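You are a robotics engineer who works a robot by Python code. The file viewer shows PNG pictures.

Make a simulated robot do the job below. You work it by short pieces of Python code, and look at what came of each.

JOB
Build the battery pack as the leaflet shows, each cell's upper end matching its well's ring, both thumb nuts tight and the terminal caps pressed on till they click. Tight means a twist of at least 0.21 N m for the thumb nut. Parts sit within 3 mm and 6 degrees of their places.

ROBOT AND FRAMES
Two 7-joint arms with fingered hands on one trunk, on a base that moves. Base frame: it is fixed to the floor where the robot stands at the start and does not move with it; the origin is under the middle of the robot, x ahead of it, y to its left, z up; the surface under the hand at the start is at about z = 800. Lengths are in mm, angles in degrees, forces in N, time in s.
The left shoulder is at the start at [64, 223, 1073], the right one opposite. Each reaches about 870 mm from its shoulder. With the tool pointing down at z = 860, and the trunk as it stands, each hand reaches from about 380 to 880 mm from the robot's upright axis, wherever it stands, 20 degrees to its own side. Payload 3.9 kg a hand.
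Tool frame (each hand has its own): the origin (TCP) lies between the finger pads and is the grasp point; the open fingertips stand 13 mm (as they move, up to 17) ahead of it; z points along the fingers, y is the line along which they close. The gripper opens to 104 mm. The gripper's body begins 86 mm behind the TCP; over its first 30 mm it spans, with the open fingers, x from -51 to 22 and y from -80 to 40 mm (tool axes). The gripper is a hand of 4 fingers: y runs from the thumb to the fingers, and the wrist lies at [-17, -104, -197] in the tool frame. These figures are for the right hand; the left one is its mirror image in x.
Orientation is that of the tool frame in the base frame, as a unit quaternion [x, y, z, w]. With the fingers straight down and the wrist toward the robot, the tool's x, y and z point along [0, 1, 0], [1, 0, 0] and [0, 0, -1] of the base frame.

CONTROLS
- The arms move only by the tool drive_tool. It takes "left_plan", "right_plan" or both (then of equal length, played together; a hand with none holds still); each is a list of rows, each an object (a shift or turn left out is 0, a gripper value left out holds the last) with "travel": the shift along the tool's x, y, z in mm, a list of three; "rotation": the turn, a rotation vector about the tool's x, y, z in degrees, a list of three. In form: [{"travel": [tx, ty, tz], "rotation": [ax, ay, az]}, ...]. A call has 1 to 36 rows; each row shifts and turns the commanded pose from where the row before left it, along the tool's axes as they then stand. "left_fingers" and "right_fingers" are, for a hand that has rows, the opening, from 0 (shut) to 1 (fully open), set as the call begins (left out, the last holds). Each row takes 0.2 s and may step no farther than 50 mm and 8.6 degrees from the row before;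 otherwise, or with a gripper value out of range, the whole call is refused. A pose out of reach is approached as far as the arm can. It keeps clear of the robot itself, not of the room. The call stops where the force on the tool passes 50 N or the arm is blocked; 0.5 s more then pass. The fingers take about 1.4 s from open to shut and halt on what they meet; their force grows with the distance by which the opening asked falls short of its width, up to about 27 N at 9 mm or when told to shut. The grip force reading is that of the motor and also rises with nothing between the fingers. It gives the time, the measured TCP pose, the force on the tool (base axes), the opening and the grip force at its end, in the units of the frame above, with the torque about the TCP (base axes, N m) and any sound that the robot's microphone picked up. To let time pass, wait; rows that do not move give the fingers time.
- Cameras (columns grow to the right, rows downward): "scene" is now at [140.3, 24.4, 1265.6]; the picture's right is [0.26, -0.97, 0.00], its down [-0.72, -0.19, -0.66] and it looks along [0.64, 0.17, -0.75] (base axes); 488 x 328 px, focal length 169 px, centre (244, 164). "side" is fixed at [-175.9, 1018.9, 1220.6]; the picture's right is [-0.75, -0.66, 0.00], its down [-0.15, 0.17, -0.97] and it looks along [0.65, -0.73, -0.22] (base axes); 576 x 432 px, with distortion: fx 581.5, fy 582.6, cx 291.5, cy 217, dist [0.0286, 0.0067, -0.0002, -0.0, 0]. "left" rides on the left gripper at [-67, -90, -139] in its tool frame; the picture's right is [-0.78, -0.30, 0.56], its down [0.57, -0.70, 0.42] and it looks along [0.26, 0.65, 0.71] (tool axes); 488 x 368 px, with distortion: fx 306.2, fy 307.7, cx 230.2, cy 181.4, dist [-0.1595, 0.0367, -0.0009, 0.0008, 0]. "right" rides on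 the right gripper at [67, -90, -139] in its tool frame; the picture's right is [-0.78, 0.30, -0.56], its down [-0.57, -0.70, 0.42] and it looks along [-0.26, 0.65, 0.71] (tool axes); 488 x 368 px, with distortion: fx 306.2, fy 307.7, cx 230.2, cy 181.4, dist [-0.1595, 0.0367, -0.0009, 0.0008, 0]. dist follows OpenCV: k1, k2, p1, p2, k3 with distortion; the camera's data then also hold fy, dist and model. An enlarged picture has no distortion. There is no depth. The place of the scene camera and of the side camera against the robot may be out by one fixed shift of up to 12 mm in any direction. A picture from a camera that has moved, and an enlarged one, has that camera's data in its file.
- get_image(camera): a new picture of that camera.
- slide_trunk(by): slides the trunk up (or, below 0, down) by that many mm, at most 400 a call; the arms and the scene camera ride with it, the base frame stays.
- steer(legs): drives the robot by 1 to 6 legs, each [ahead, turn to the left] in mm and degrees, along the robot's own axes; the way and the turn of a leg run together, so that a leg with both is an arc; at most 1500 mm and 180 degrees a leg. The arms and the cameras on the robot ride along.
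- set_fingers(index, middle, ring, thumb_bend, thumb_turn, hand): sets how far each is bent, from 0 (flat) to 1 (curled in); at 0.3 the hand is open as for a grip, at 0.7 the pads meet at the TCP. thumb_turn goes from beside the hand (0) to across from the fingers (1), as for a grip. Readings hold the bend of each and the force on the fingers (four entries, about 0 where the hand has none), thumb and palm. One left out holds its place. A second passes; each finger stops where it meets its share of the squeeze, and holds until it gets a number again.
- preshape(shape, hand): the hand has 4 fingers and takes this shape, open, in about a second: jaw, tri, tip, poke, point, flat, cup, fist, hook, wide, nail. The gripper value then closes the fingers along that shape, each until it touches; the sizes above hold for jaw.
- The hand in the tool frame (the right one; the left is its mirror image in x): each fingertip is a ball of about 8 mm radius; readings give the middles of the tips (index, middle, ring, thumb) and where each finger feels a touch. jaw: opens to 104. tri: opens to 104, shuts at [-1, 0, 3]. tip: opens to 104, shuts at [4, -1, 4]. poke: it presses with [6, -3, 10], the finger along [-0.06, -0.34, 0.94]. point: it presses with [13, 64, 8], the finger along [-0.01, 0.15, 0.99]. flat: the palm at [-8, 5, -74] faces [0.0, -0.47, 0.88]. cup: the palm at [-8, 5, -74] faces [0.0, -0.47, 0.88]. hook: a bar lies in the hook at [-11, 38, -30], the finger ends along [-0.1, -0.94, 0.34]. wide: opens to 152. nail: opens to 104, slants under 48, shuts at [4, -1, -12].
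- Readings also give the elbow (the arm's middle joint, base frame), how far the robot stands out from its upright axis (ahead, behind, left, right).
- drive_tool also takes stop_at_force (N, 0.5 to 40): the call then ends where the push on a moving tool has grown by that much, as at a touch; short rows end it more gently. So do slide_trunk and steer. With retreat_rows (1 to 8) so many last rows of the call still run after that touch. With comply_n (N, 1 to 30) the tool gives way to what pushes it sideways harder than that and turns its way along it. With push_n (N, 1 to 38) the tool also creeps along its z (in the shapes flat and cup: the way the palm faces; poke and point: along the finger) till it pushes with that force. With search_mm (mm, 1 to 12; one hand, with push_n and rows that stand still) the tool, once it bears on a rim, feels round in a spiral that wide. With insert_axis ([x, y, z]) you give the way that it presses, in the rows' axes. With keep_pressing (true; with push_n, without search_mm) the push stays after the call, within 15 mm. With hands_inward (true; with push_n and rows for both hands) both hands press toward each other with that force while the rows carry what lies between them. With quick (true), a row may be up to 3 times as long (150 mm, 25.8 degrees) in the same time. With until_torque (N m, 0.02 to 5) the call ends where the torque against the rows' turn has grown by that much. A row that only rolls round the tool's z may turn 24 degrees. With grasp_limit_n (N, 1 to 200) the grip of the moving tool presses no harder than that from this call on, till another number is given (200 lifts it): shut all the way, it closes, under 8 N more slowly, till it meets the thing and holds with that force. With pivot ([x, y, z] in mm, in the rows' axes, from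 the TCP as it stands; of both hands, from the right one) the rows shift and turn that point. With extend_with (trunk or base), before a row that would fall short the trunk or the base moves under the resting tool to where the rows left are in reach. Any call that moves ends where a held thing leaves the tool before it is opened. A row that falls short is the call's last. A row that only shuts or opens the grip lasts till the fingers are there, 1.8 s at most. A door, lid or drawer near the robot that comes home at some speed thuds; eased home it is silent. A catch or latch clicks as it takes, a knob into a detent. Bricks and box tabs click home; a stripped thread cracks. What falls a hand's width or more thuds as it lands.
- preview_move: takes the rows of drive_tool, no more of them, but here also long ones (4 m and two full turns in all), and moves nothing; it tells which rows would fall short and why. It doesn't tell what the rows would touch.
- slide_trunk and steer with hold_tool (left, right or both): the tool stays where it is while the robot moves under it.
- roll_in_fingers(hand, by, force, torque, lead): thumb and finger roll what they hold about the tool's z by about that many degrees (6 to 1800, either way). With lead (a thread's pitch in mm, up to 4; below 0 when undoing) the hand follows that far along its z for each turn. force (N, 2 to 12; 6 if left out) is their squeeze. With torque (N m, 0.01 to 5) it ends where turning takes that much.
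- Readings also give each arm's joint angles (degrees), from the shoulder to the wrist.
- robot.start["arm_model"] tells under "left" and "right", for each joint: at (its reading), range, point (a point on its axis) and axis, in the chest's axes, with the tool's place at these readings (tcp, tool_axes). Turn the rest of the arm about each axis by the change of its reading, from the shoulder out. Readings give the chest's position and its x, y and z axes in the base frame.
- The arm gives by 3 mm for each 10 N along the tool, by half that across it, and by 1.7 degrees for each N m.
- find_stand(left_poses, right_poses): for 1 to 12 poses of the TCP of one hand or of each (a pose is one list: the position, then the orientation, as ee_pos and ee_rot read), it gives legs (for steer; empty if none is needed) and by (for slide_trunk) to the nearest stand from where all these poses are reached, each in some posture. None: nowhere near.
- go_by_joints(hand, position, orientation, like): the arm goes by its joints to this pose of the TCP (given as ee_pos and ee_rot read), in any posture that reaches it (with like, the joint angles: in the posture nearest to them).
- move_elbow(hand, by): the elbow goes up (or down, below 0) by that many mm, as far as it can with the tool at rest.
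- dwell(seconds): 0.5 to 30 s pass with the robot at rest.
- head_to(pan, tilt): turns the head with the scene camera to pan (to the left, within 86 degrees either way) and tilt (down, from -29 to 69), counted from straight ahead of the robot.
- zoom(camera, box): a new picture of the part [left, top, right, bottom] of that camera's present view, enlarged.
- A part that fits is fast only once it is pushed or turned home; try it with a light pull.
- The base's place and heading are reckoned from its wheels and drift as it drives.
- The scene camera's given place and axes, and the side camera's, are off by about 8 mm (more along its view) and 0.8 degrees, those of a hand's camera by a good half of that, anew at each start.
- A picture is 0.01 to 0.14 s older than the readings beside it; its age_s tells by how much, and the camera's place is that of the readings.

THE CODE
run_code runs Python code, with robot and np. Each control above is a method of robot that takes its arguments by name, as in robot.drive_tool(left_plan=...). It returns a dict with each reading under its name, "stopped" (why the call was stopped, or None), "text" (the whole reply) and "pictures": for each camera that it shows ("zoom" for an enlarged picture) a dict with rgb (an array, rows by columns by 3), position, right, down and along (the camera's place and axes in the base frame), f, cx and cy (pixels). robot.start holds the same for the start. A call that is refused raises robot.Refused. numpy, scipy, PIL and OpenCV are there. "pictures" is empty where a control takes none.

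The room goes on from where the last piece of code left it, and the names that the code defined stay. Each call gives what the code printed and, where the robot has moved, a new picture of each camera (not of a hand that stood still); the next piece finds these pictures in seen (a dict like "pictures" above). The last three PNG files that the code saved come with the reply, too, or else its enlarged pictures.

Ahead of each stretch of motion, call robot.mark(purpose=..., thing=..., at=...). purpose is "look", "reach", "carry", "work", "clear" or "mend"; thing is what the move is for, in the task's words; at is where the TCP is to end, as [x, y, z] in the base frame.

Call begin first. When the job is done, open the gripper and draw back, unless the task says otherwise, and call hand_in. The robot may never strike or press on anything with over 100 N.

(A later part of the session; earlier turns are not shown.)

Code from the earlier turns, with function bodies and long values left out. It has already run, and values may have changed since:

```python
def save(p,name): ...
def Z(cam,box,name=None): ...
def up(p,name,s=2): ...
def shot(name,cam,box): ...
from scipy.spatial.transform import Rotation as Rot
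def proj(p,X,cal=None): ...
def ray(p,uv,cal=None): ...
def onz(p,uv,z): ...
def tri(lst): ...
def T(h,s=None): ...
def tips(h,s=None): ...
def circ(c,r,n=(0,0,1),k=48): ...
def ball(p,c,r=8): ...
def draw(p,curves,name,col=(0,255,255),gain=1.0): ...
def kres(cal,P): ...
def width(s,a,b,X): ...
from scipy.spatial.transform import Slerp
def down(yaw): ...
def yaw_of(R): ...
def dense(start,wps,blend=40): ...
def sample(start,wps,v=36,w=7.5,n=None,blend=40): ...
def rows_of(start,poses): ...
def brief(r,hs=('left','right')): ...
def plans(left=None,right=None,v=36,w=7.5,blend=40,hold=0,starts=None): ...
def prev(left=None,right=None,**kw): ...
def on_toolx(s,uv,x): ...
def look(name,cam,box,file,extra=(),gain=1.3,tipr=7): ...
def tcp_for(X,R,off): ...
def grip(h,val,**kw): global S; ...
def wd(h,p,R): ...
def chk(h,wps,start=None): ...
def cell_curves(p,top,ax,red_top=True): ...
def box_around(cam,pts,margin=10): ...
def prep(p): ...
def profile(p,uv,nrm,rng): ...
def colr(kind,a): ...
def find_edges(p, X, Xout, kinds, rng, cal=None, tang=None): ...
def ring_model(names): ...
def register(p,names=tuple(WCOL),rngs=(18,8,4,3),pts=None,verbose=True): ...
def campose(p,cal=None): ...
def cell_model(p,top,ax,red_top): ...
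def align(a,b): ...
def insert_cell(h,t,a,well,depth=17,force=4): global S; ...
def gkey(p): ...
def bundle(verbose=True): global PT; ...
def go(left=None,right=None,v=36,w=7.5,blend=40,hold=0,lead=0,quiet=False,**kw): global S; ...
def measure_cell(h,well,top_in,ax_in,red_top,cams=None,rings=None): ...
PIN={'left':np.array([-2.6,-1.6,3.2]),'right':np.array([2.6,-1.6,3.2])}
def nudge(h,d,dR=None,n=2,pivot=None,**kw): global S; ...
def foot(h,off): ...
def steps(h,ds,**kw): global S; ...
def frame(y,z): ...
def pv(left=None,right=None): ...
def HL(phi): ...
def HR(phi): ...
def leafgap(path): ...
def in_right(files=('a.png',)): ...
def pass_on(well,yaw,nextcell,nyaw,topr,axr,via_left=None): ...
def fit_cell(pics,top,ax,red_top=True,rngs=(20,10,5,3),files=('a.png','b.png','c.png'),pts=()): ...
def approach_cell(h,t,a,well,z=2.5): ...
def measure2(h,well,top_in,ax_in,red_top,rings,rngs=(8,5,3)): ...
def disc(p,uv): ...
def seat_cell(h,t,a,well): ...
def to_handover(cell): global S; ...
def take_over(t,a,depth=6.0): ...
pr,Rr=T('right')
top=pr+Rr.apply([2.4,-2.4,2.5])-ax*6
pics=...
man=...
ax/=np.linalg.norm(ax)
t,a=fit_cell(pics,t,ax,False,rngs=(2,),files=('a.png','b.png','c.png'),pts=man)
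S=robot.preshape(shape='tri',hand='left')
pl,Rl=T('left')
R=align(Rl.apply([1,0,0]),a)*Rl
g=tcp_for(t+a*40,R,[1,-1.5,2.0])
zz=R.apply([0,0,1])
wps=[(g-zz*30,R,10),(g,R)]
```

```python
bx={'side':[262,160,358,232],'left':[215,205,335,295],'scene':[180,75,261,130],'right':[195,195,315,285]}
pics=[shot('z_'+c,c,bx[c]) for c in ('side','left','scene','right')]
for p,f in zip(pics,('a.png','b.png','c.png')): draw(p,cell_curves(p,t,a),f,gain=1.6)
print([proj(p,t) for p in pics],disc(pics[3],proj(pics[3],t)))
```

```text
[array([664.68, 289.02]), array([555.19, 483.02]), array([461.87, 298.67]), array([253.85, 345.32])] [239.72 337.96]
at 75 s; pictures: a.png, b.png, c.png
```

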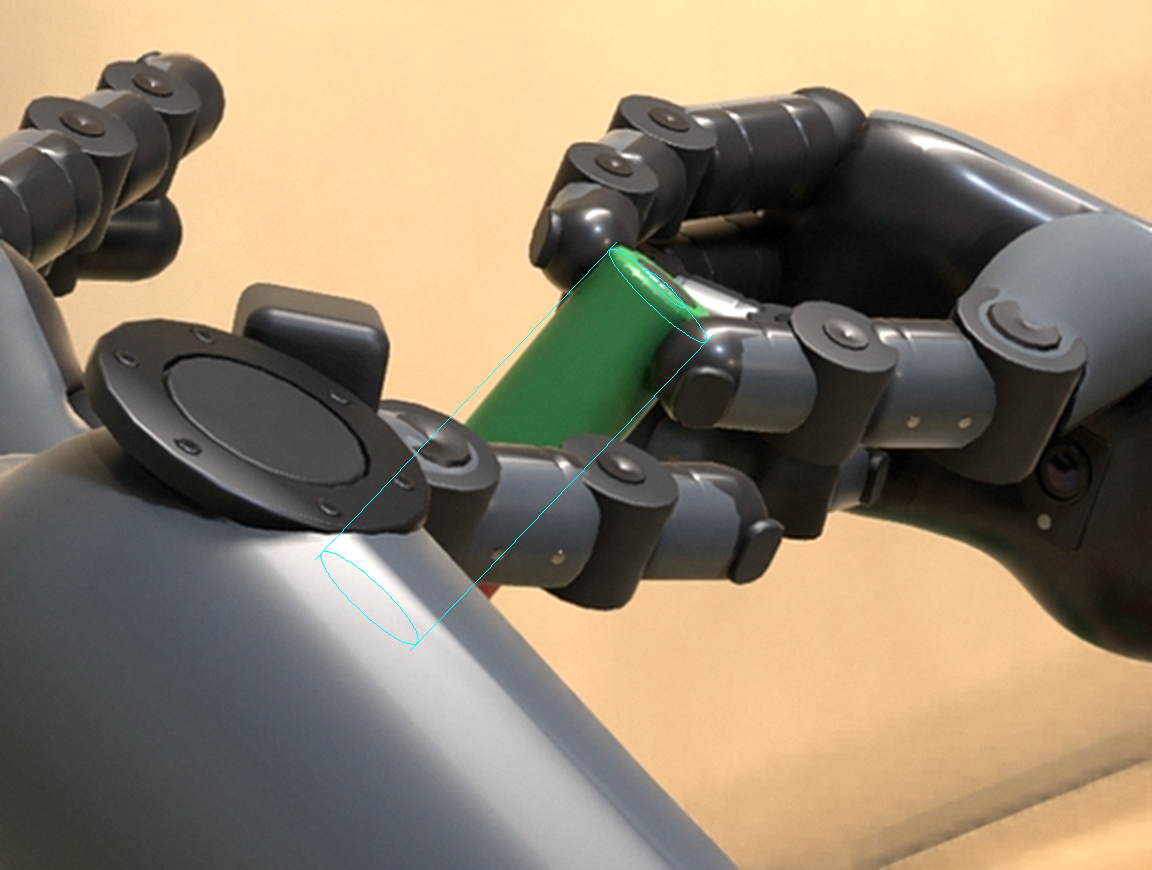

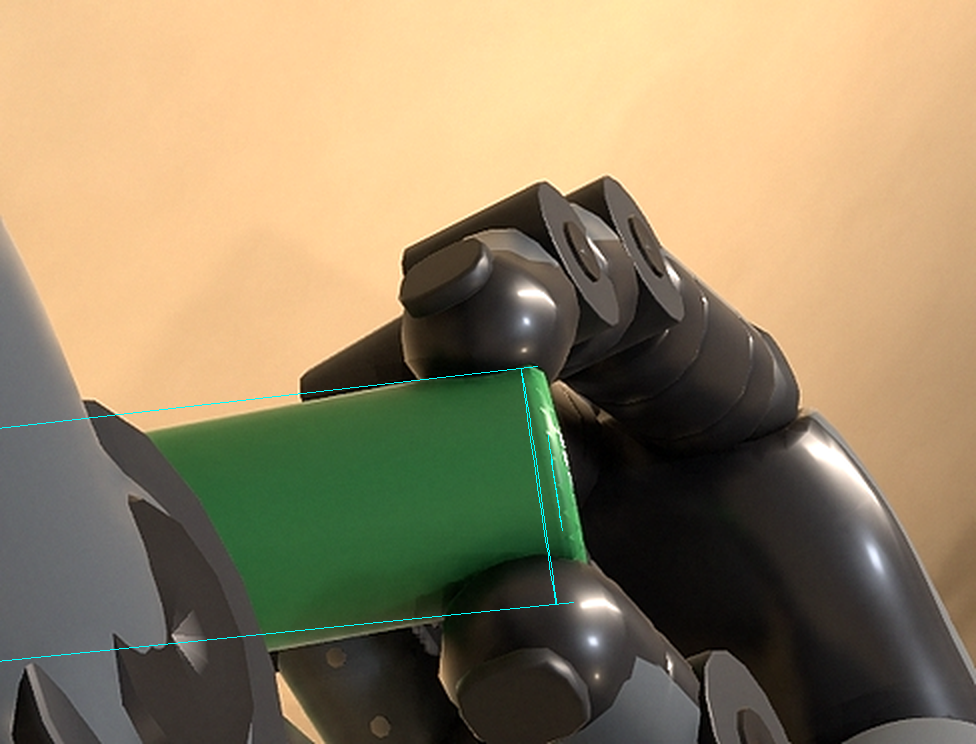

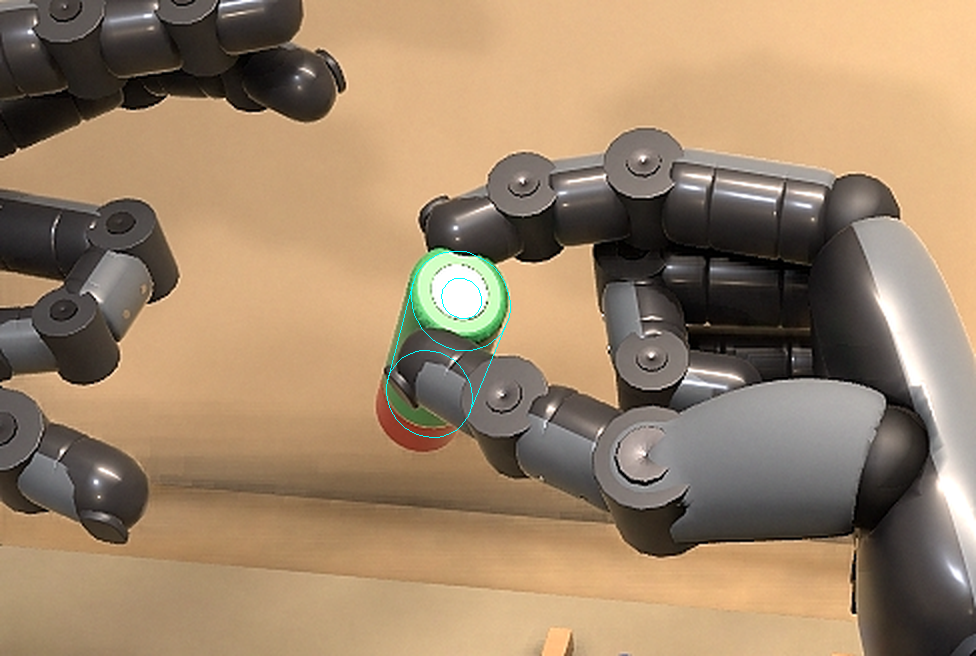

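```python
man=[(3,'top',(239.7,338)),(2,'top',(459,291)),(0,'top',(665,283)),(0,'sil',(545,329)),(0,'sil',(480,410)),(0,'sil',(640,420)),(1,'sil',(170,427)),(1,'sil',(290,403)),(1,'sil',(290,648)),(1,'sil',(400,626)),(2,'sil',(400,320)),(2,'sil',(379,392))]
t,a=fit_cell(pics,t,a,False,rngs=(2,),files=(),pts=man)
pl,Rl=T('left');R=align(Rl.apply([1,0,0]),a)*Rl
g=tcp_for(t+a*40,R,[1,-1.5,2.0]);zz=R.apply([0,0,1])
go(left=[(g-zz*30,R,10),(g,R)],v=16,left_fingers=0.40)
pl,Rl=T('left');print(Rl.inv().apply(t+a*40-pl),Rl.inv().apply(a),S['left_fingertips'])
brief(S,['right'])
pics=[shot('z_'+c,c,b) for c,b in (('scene',[180,75,261,130]),('left',[180,170,330,300]),('side',[262,160,358,232]))]
for p,f in zip(pics,('a.png','b.png','c.png')): draw(p,cell_curves(p,t,a)+[ball(p,x,7) for x in tips('left')[[0,1,3]]],f,gain=1.6)
```

```text
manual [ 0.   -0.49 -1.7   1.13  9.26 -1.23 -2.02 -6.87 -8.37  3.09  5.37  5.5  -2.38 -3.49 -2.09  1.81]
 top [ 501.36  183.8  1029.84] bottom [535.36 211.64 975.35] tilt 38.88
t 79.5 stopped None
left [521.8 201.7 999.5] yaw -2.6 z [0.172, -0.917, -0.361] F [-1.0, -0.3, 0.6] M [0.01, 0.01, 0.0] w 41.5 g 0.1
   tips [-8.8, 29.8, 3.5] [-0.5, -30.3, 3.5] ff [0.1, 0.0, 0.0, 0.0, 0.0, 0.1] q [-6.1, 58.2, 13.9, 126.9, 117.5, -32.6, 6.4]
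  >> right_touch: [[7.1, 7.5, 4.0], -, -, [0.4, -13.2, 1.7]]
  >> left joints allow a turn about the tool's z of: [190.0, -160.0]
   err left [ 0.56  0.61 -1.47] [-0.03  0.26  0.02]
[-0.66 -1.2   1.94] [ 1.  0. -0.] [[-8.8, 29.8, 3.5], [11.1, 29.0, 3.2], [29.8, -7.1, -53.5], [-0.5, -30.3, 3.5]]
t 79.5 stopped None
right [ 507.5  184.9 1023.6] yaw 0.1 z [-0.026, 0.997, 0.066] F [0.3, 0.2, -0.4] M [0.05, 0.0, 0.01] w 14.5 g 15.9
   tips [8.4, 10.4, 3.7] [-0.1, -18.7, 2.1] ff [12.8, 0.1, 0.0, 0.1, 13.2, 0.0] q [36.1, 25.4, -39.9, 103.3, -142.0, 4.5, -96.9]
  >> right_touch: [[7.1, 7.5, 4.0], -, -, [0.4, -13.2, 1.7]]
  >> left joints allow a turn about the tool's z of: [190.0, -160.0]
at 79 s; pictures: scene, left, side, a.png, b.png, c.png
```

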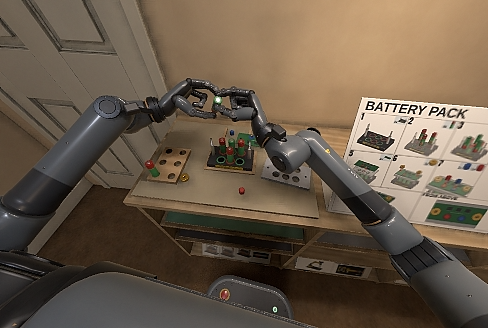

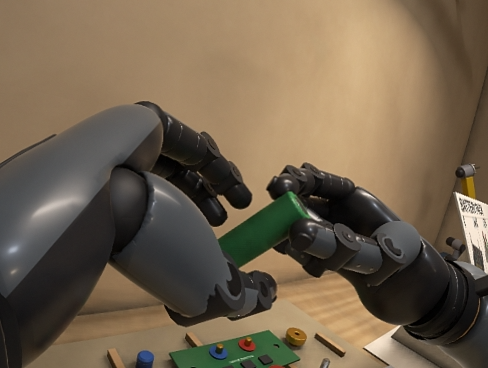

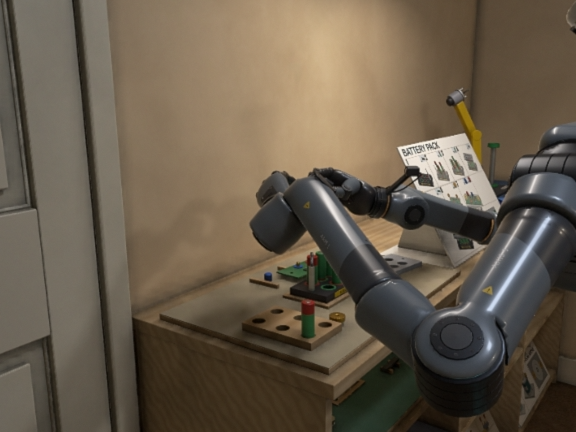

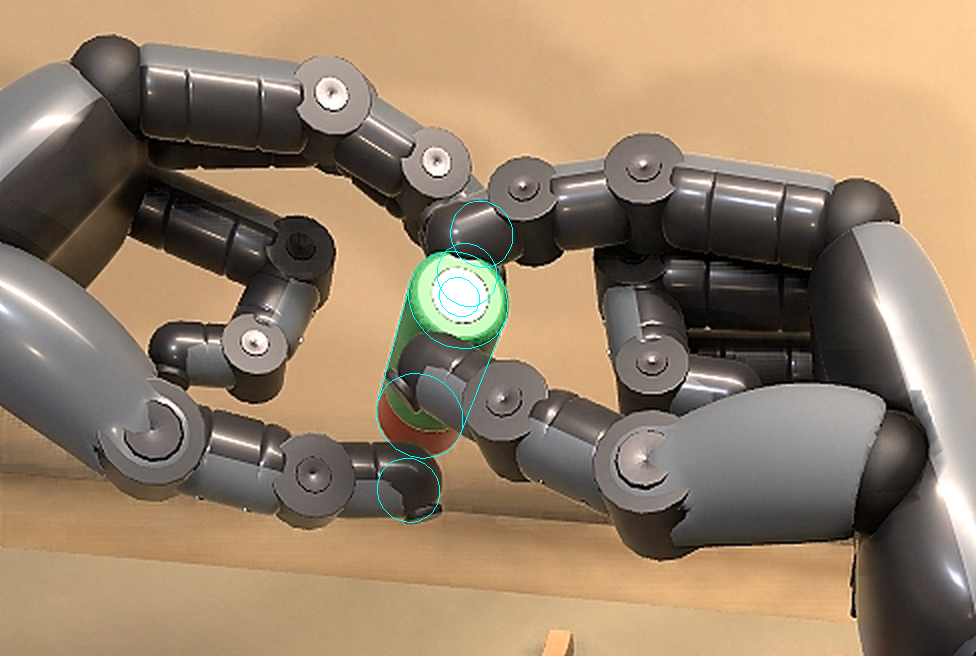

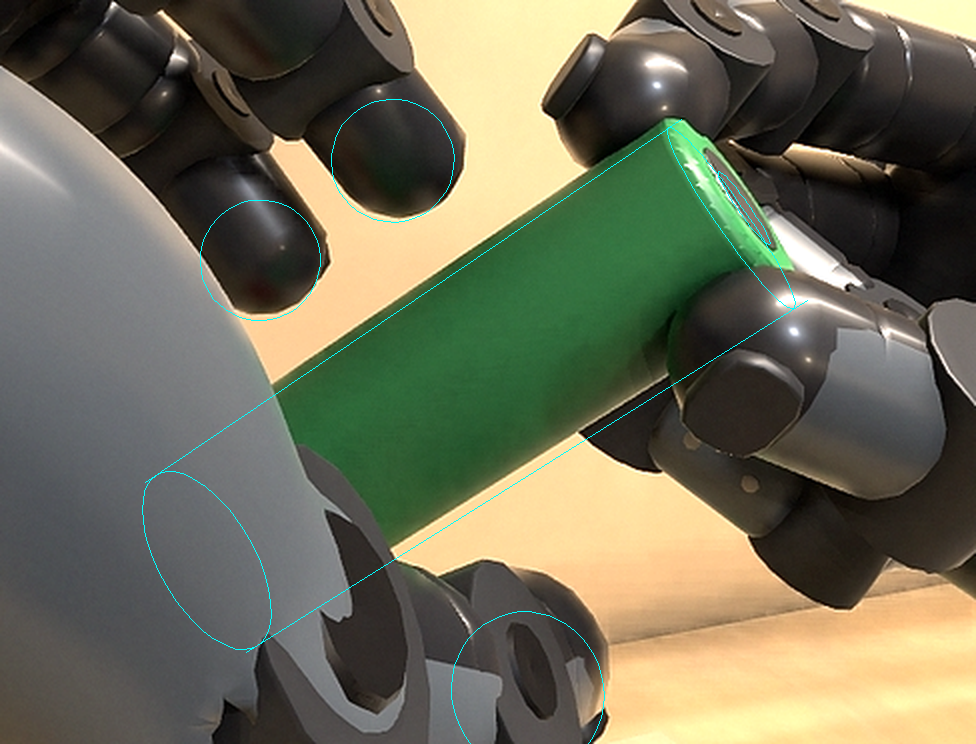

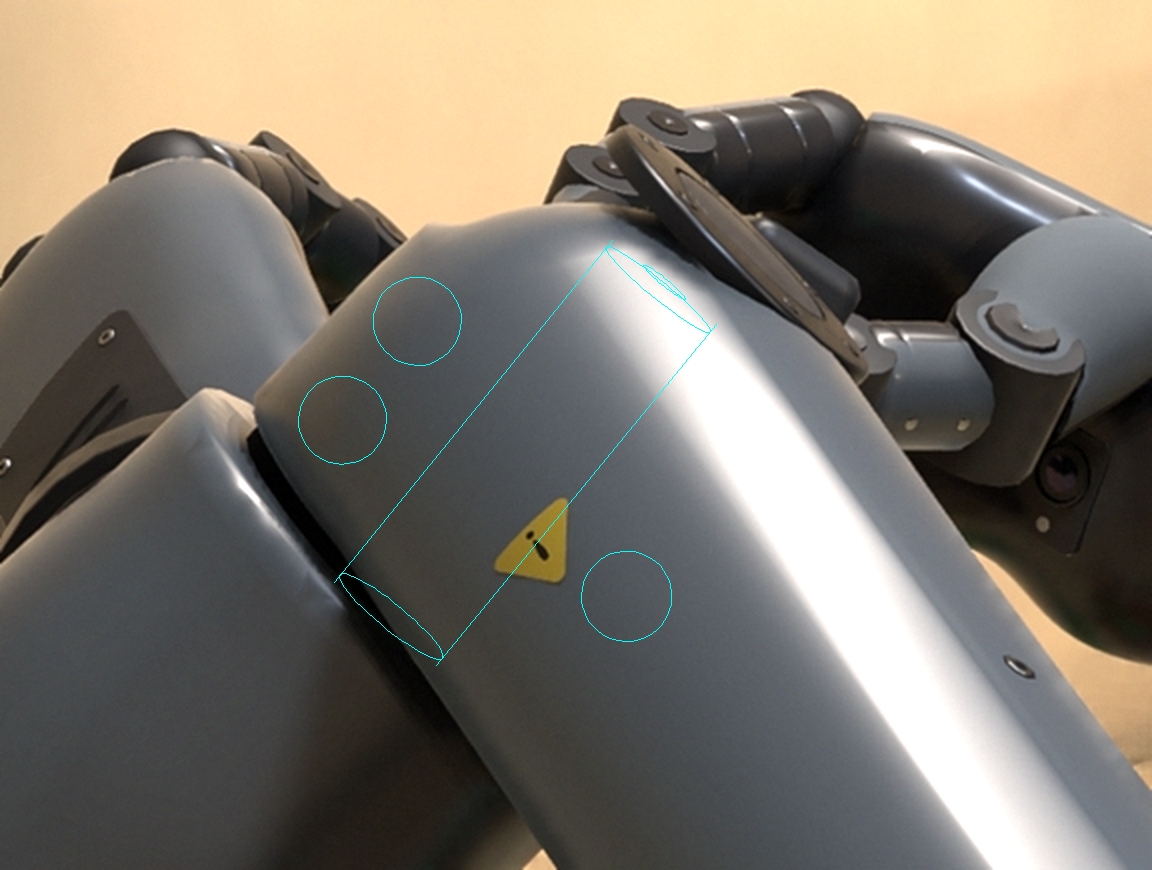

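```python
grip('left',0.0,grasp_limit_n=14);print(S['left_fingertips']);brief(S,['right'])
p=shot('z_left','left',[180,170,330,300]);draw(p,cell_curves(p,t,a),'a.png',gain=1.5)
```

```text
t 81.0 stopped None
left [521.7 201.6 999.6] yaw -2.6 z [0.172, -0.917, -0.361] F [-0.2, -0.4, 0.1] M [-0.01, -0.03, 0.01] w 17.6 g 14.2
   tips [-7.8, 14.0, 4.1] [0.1, -17.9, 1.1] ff [5.2, 5.8, 0.1, 0.1, 11.4, 0.0] q [-6.1, 58.2, 13.9, 126.9, 117.5, -32.6, 6.4]
  >> left_touch: [[-8.6, 9.5, 4.8], [11.2, 9.1, 3.1], -, [0.1, -12.2, 2.5]]
  >> right_touch: [[7.2, 7.5, 4.0], -, -, [1.2, -12.6, 1.9]]
  >> left joints allow a turn about the tool's z of: [190.0, -160.0]
[[-7.8, 14.0, 4.1], [11.3, 14.8, 4.4], [30.1, -7.3, -56.1], [0.1, -17.9, 1.1]]
t 81.0 stopped None
right [ 507.5  185.  1023.8] yaw 0.1 z [-0.026, 0.997, 0.066] F [0.3, 0.9, 1.1] M [0.02, 0.04, -0.04] w 14.4 g 15.6
   tips [8.4, 10.4, 3.7] [0.1, -16.5, 1.7] ff [13.2, 0.0, 0.0, 0.1, 13.1, 0.0] q [36.1, 25.3, -39.8, 103.3, -142.0, 4.5, -96.9]
  >> left_touch: [[-8.6, 9.5, 4.8], [11.2, 9.1, 3.1], -, [0.1, -12.2, 2.5]]
  >> right_touch: [[7.2, 7.5, 4.0], -, -, [1.2, -12.6, 1.9]]
  >> left joints allow a turn about the tool's z of: [190.0, -160.0]
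at 81 s; pictures: scene, left, side, a.png
```

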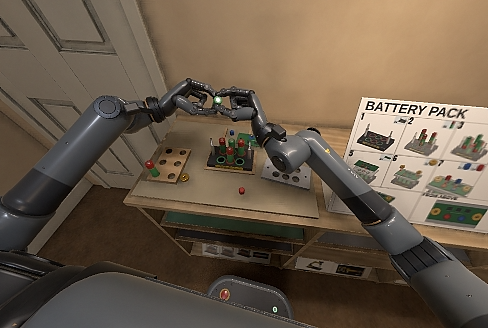

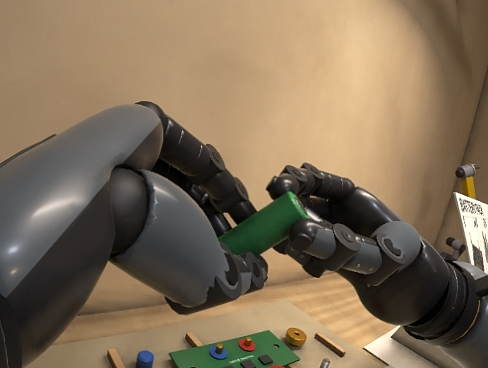

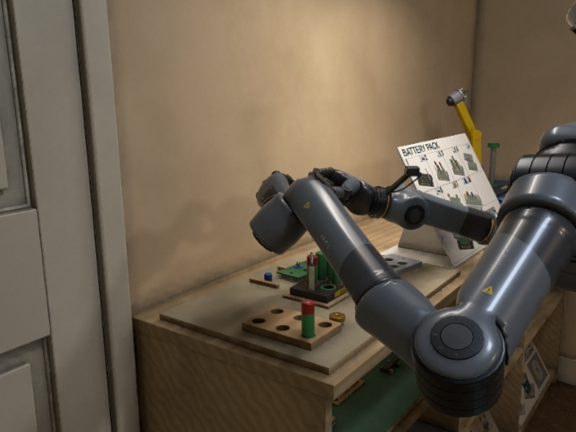

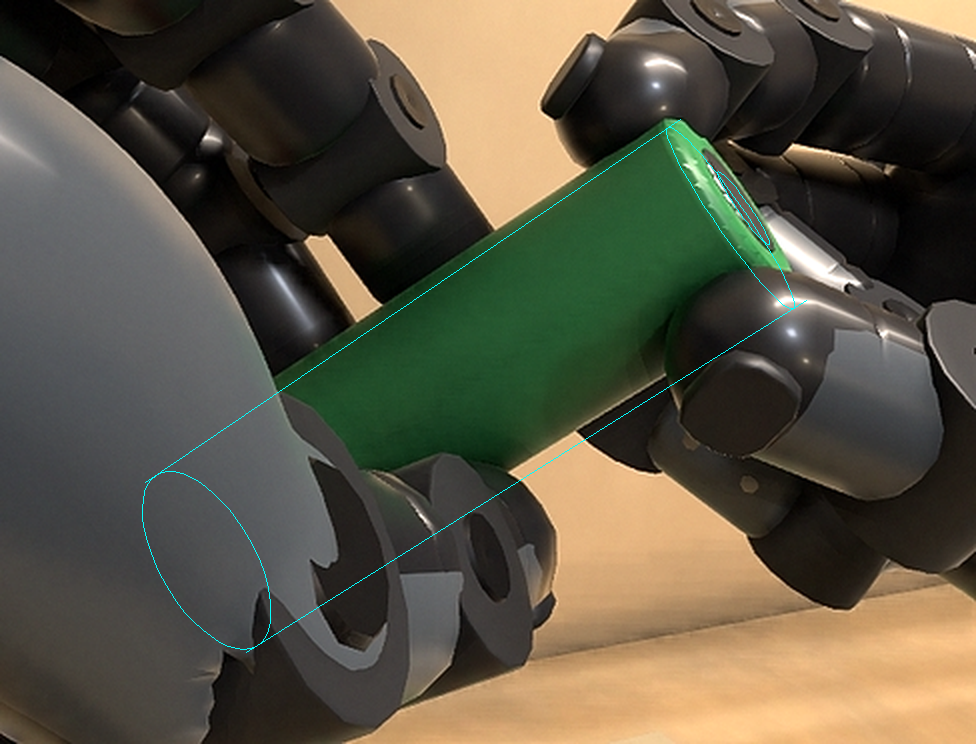

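```python
def spheres(h,p,R,half=27,shape='tip'):
    s=[(9,half,4,8),(10,half+8,-15,9),(11,half+16,-40,10),(0,-half-1,3,8),(0,-half-8,-17,11),(0,-half-16,-45,14),(-31,-4,-36,10),(-33,25,-34,10),(-15,10,-90,36),(0,-45,-85,24),(67,-90,-139,35),(-17,-104,-197,55),(-17,-60,-140,45)]
    s+=[(-10,4,-32,10),(-10,33,-32,10)] if shape=='tip' else [(-11,half,4,8),(-11,half+8,-15,9),(-11,half+16,-40,10)]
    s=np.array(s,float)
    if h=='left': s[:,0]*=-1
    return np.c_[p+R.apply(s[:,:3]),s[:,3]]
def cellsph(t,a): return np.array([np.r_[t+a*k,10.5] for k in np.linspace(5,65,8)])
def gap(A,B): return (np.linalg.norm(A[:,None,:3]-B[None,:,:3],axis=2)-A[:,None,3]-B[None,:,3]).min()
pl,Rl=T('left');pr,Rr=T('right');tl_=Rl.inv().apply(t-pl);tl_[1]+=0.8;al_=np.array([1.,0,0])
RL2=HL(0);C2=np.array([505,215,1010.]);gl=tcp_for(C2+[0,0,40],RL2,tl_)
RR2=down(30);gr=tcp_for(C2+[0,0,40+24],RR2,PIN['right']);sr=Slerp([0,1],Rot.concatenate([Rr,RR2]))
wl=[(gl,RL2)]
wr=[(pr+Rr.apply([0,0,-28])+[0,0,10],Rr,12),(np.array([505,150,1078.]),sr(.5),25),(gr,RR2)]
pln=plans(wl,wr);n=len(pln['left_plan']);print(n,robot.preview_move(**pln)['text']);print(leafgap(sample(T('right'),wr)))
for (a_,Ra),(b_,Rb) in zip(sample(T('left'),wl,n=n),sample(T('right'),wr,n=n)):
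    sR=spheres('right',b_,Rb);print(round(gap(sR,spheres('left',a_,Ra,15,'tri'))),round(gap(sR,cellsph(a_+Ra.apply(tl_),Ra.apply(al_)))),end=' | ')
```

```text
16 every row is in reach
left fingertips at the last pose, as now bent (base frame): [[520.0, 214.0, 1018.0], [521.0, 214.0, 999.0], [499.0, 273.0, 980.0], [488.0, 215.0, 1010.0]]
right fingertips at the last pose, as now bent (base frame): [[514.0, 226.0, 1073.0], [512.0, 203.0, 1134.0], [519.0, 185.0, 1141.0], [494.0, 205.0, 1075.0]]
[137, 120, 115, 117, 124, 135, 150, 170, 194, 221, 247, 274, 301, 328, 349, 356]
18 7 | 36 17 | 40 21 | 45 26 | 49 30 | 54 35 | 56 39 | 57 39 | 57 37 | 55 34 | 51 30 | 47 26 | 42 23 | 39 22 | 37 21 | 37 20 |
at 81 s; pictures: scene, side
```

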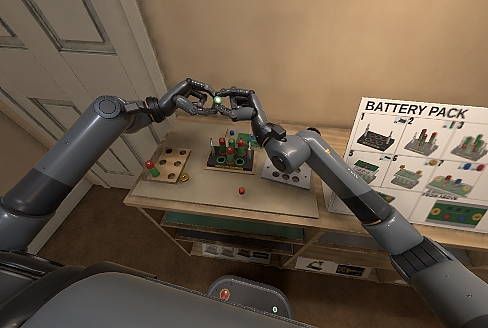

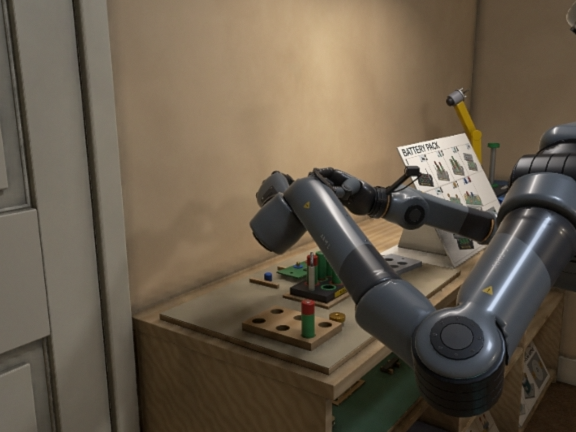

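```python
robot.mark(purpose="mend",thing="fifth cell, new grip from above",at=[float(x) for x in gr-[0,0,31]])
grip('right',0.37)
assert S['left_gripper_width']>12
go(left=wl,right=wr)
pl,Rl=T('left');top=pl+Rl.apply(tl_);ax=Rl.apply(al_);tr=tips('right')
pics=[shot('y_'+cam,cam,box_around(cam,[top,top+ax*70,tr[0],tr[3]],m)) for cam,m in (('scene',10),('right',25),('left',25),('side',14))]
uv=disc(pics[1],proj(pics[1],top));print(uv,proj(pics[1],top))
t,a=fit_cell(pics,top,ax,False,rngs=(12,6,3),pts=[(1,'top',uv)] if uv is not None else ())
print('in left',Rl.inv().apply(t-pl),Rl.inv().apply(a))
```

```text
t 82.4 stopped None
right [ 507.5  184.9 1023.8] yaw 0.1 z [-0.027, 0.997, 0.069] F [0.5, 0.4, 0.4] M [0.01, 0.01, -0.01] w 38.6 g 0.1
   tips [9.5, 25.8, 4.3] [-1.0, -27.9, 2.7] ff [0.0, 0.0, 0.0, 0.0, 0.1, 0.0] q [36.1, 25.4, -39.9, 103.3, -142.0, 4.4, -96.9]
  >> left_touch: [[-7.8, 9.1, 3.5], [11.2, 7.8, 4.0], -, [-0.4, -11.8, 2.0]]
  >> right joints allow a turn about the tool's z of: [210.0, -140.0]
t 86.0 stopped None
left [ 506.4  218.  1011. ] yaw -0.1 z [-0.001, -1.0, 0.001] F [0.3, -0.5, -1.1] M [0.0, -0.01, -0.02] w 16.8 g 14.0
   tips [-7.8, 14.0, 4.1] [0.1, -17.9, 1.1] ff [6.1, 6.7, 0.1, 0.0, 12.8, 0.0] q [-9.7, 62.1, 16.5, 123.5, 132.0, -36.9, 33.0]
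right [ 509.8  213.  1076.9] yaw 29.8 z [-0.002, -0.003, -1.0] F [-0.2, -0.5, 0.3] M [0.01, 0.0, 0.02] w 39.1 g 0.1
   tips [9.5, 25.8, 4.3] [-0.1, -28.1, 3.0] ff [0.0, 0.0, 0.0, 0.1, 0.1, 0.0] q [110.1, 22.5, -65.3, 68.9, -98.2, 77.4, -137.0]
  >> left_touch: [[-7.6, 8.2, 3.9], [11.0, 9.2, 3.6], -, [0.4, -12.5, 1.1]]
  >> left joints allow a turn about the tool's z of: [140.0, -160.0]
  >> right joints allow a turn about the tool's z of: [50.0, -20.0]
   err left [0.86 1.08 1.49] [-0.06 -0.17 -0.06]
   err right [ 1.66 -1.16 -0.3 ] [-0.2   0.11 -0.16]
[544.37 424.87] [541.39 399.73]
 cell scene n 39 inl 14 med 3.69
 cell right n 15 inl 6 med 2.29
 cell left n 27 inl 24 med 0.53
 manual [ 0.    0.14 -0.34]
 top [ 505.29  213.32 1049.92] bottom [504.27 215.65 979.97] tilt 2.07
in left [-38.92  -0.99   4.72] [ 1.   -0.02 -0.03]
at 86 s; pictures: scene, right, left, side, a.png, b.png, c.png
```

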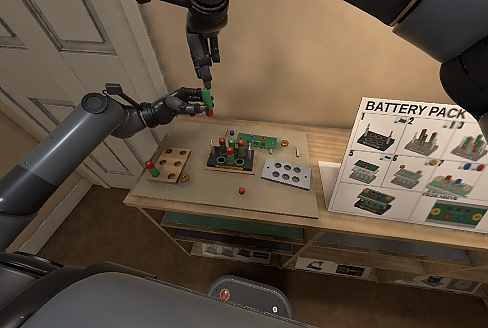

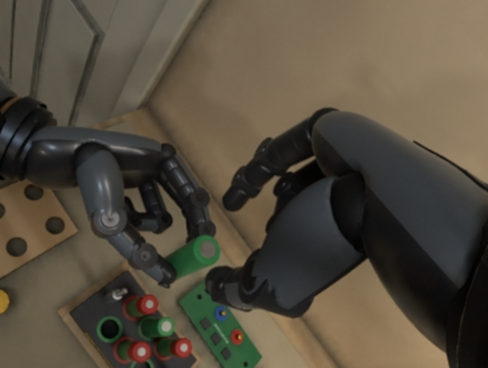

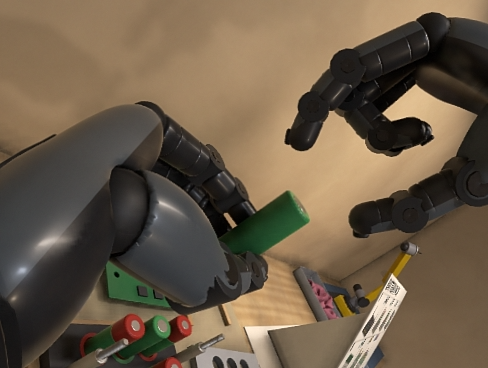

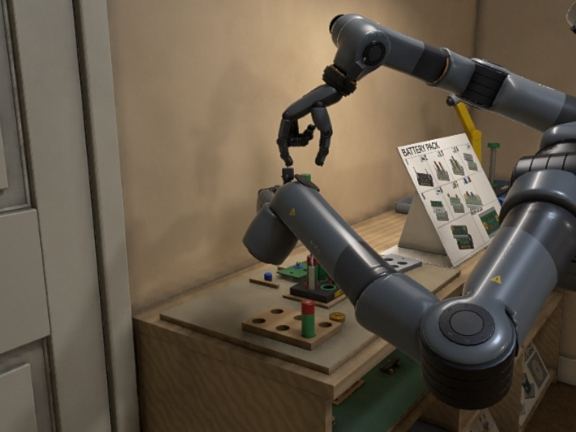

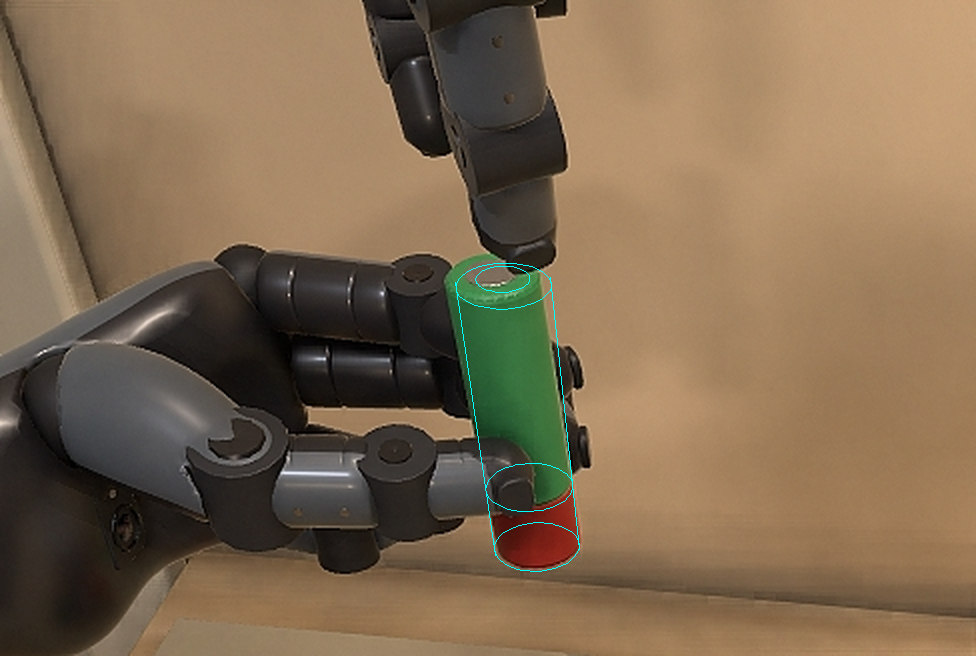

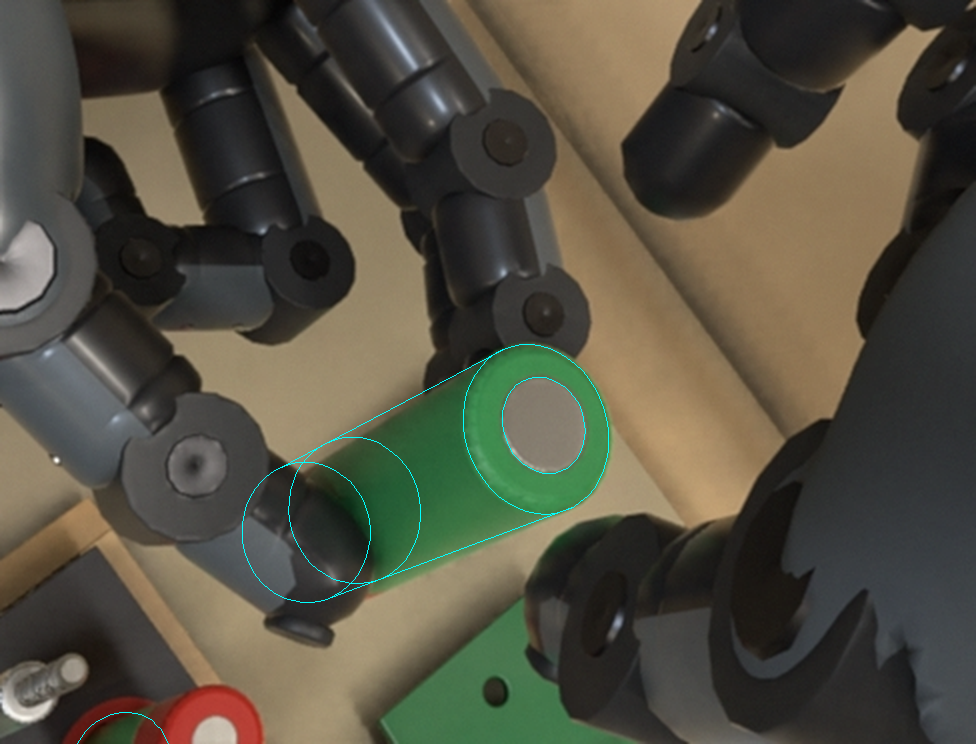

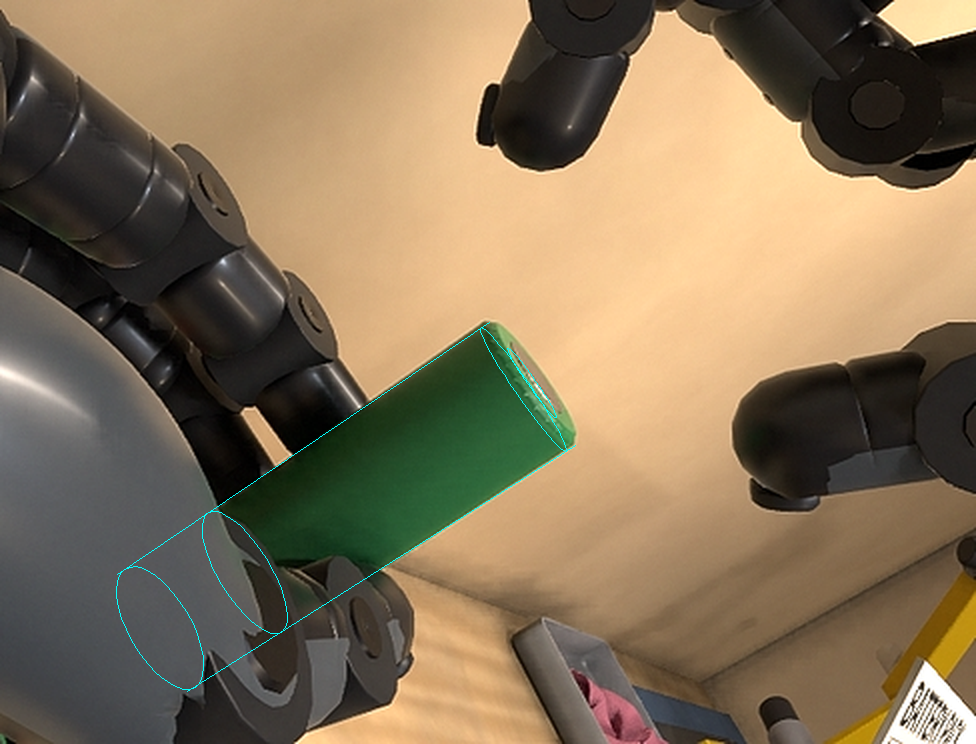

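```python
t2,a2=fit_cell([pics[0],pics[2]],top,ax,False,rngs=(12,6,3),files=(),pts=[(0,'top',(491,274)),(1,'top',(535,381))])
tr=tips('right')
for p,f in ((pics[0],'a.png'),(pics[2],'b.png'),(pics[1],'c.png')):
    draw(p,cell_curves(p,t2,a2)+[ball(p,x,7.3) for x in tr[[0,3]]],f,gain=1.7);print(proj(p,tr[[0,3]]),proj(p,t2))
pr,Rr=T('right');o,d=ray(pics[1],uv);s=(t2-o)@d;print('nearest on right ray',o+s*d,'in right tool',Rr.inv().apply(o+s*d-pr),Rr.inv().apply(t2-pr))
```

```text
manual [ 0.    0.29  6.47  2.13 -4.46]
 top [ 504.09  215.46 1050.91] bottom [504.67 215.03 980.92] tilt 0.59
[[434.5  120.34]
 [515.18 219.51]] [491.1  276.16]
[[537.24 112.72]
 [790.63 433.76]] [535.71 379.51]
[[674.13 142.63]
 [599.51 580.07]] [532.38 412.18]
nearest on right ray [ 504.39  213.41 1051.26] in right tool [ 3.1  -4.4  25.65] [ 5.03 -3.64 25.99]
at 86 s; pictures: a.png, b.png, c.png
```

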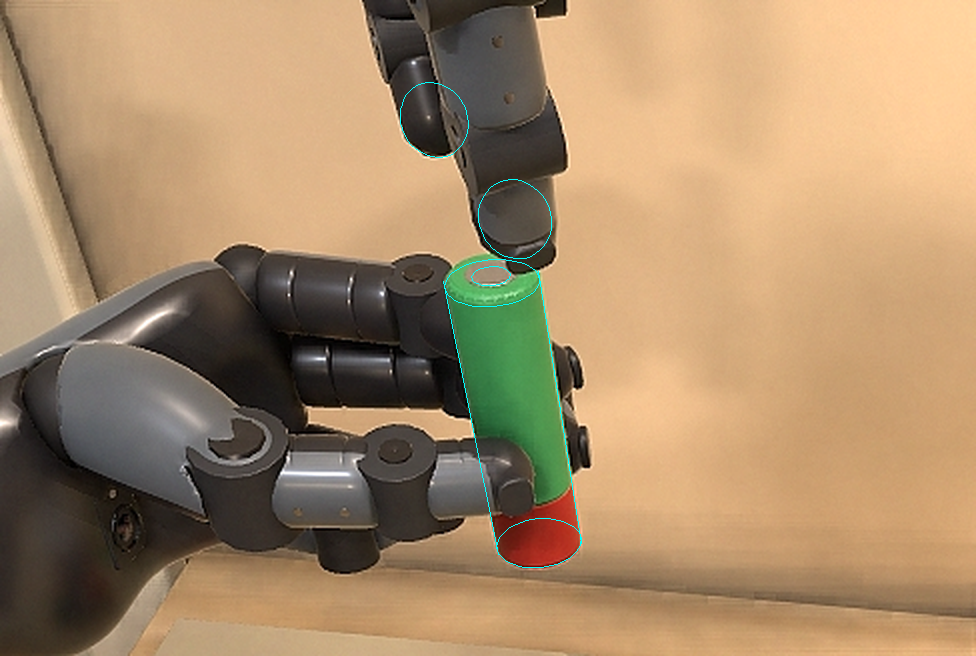

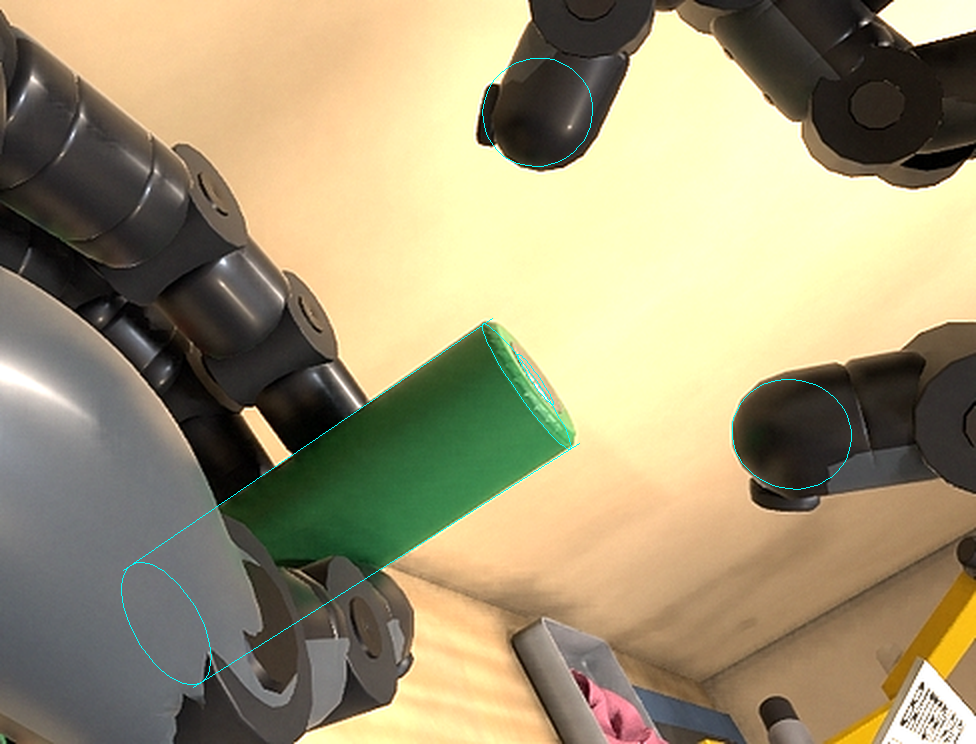

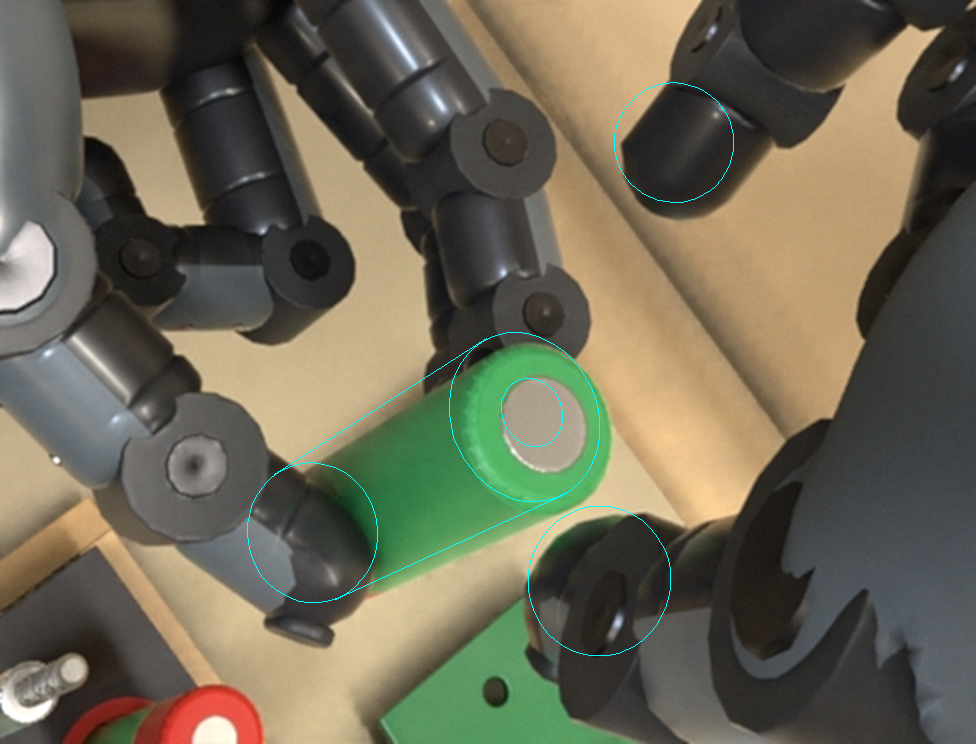

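```python
PIN['right']=np.array([3.0,-2.4,3.2])
pr,Rr=T('right');R=align(Rr.apply([0,0,1]),a2)*Rr;g=tcp_for(t2+a2*8.3,R,PIN['right'])
go(right=[(g+[0,0,18],R,6),(g,R)],v=12)
pr,Rr=T('right');e=Rr.inv().apply(t2+a2*8.3-pr)-PIN['right'];print(e)
tr=tips('right')
for cam,f,m in (('scene','a.png',10),('left','b.png',25)):
    p=shot('t',cam,box_around(cam,[t2,t2+a2*50,tr[0],tr[3]],m));draw(p,cell_curves(p,t2,a2)+[ball(p,x,7.3) for x in tr[[0,3]]],f,gain=1.7)
```

```text
t 87.3 stopped None
right [ 503.6  214.  1045.7] yaw 29.8 z [0.01, 0.001, -1.0] F [-0.1, 0.2, -0.4] M [-0.01, 0.01, 0.0] w 39.1 g 0.1
   tips [9.5, 25.8, 4.3] [-0.1, -28.1, 3.0] ff [0.1, 0.1, 0.0, 0.0, 0.0, 0.0] q [108.0, 22.8, -67.2, 73.0, -100.5, 75.0, -133.5]
  >> left_touch: [[-8.1, 8.8, 4.5], [10.9, 8.8, 4.3], -, [0.3, -11.7, 1.5]]
  >> right joints allow a turn about the tool's z of: [50.0, -30.0]
   err right [-4.11 -0.02 -0.15] [ 0.42 -0.09  0.  ]
[-2.04  3.56 -0.11]
at 87 s; pictures: scene, right, side, a.png, b.png
```

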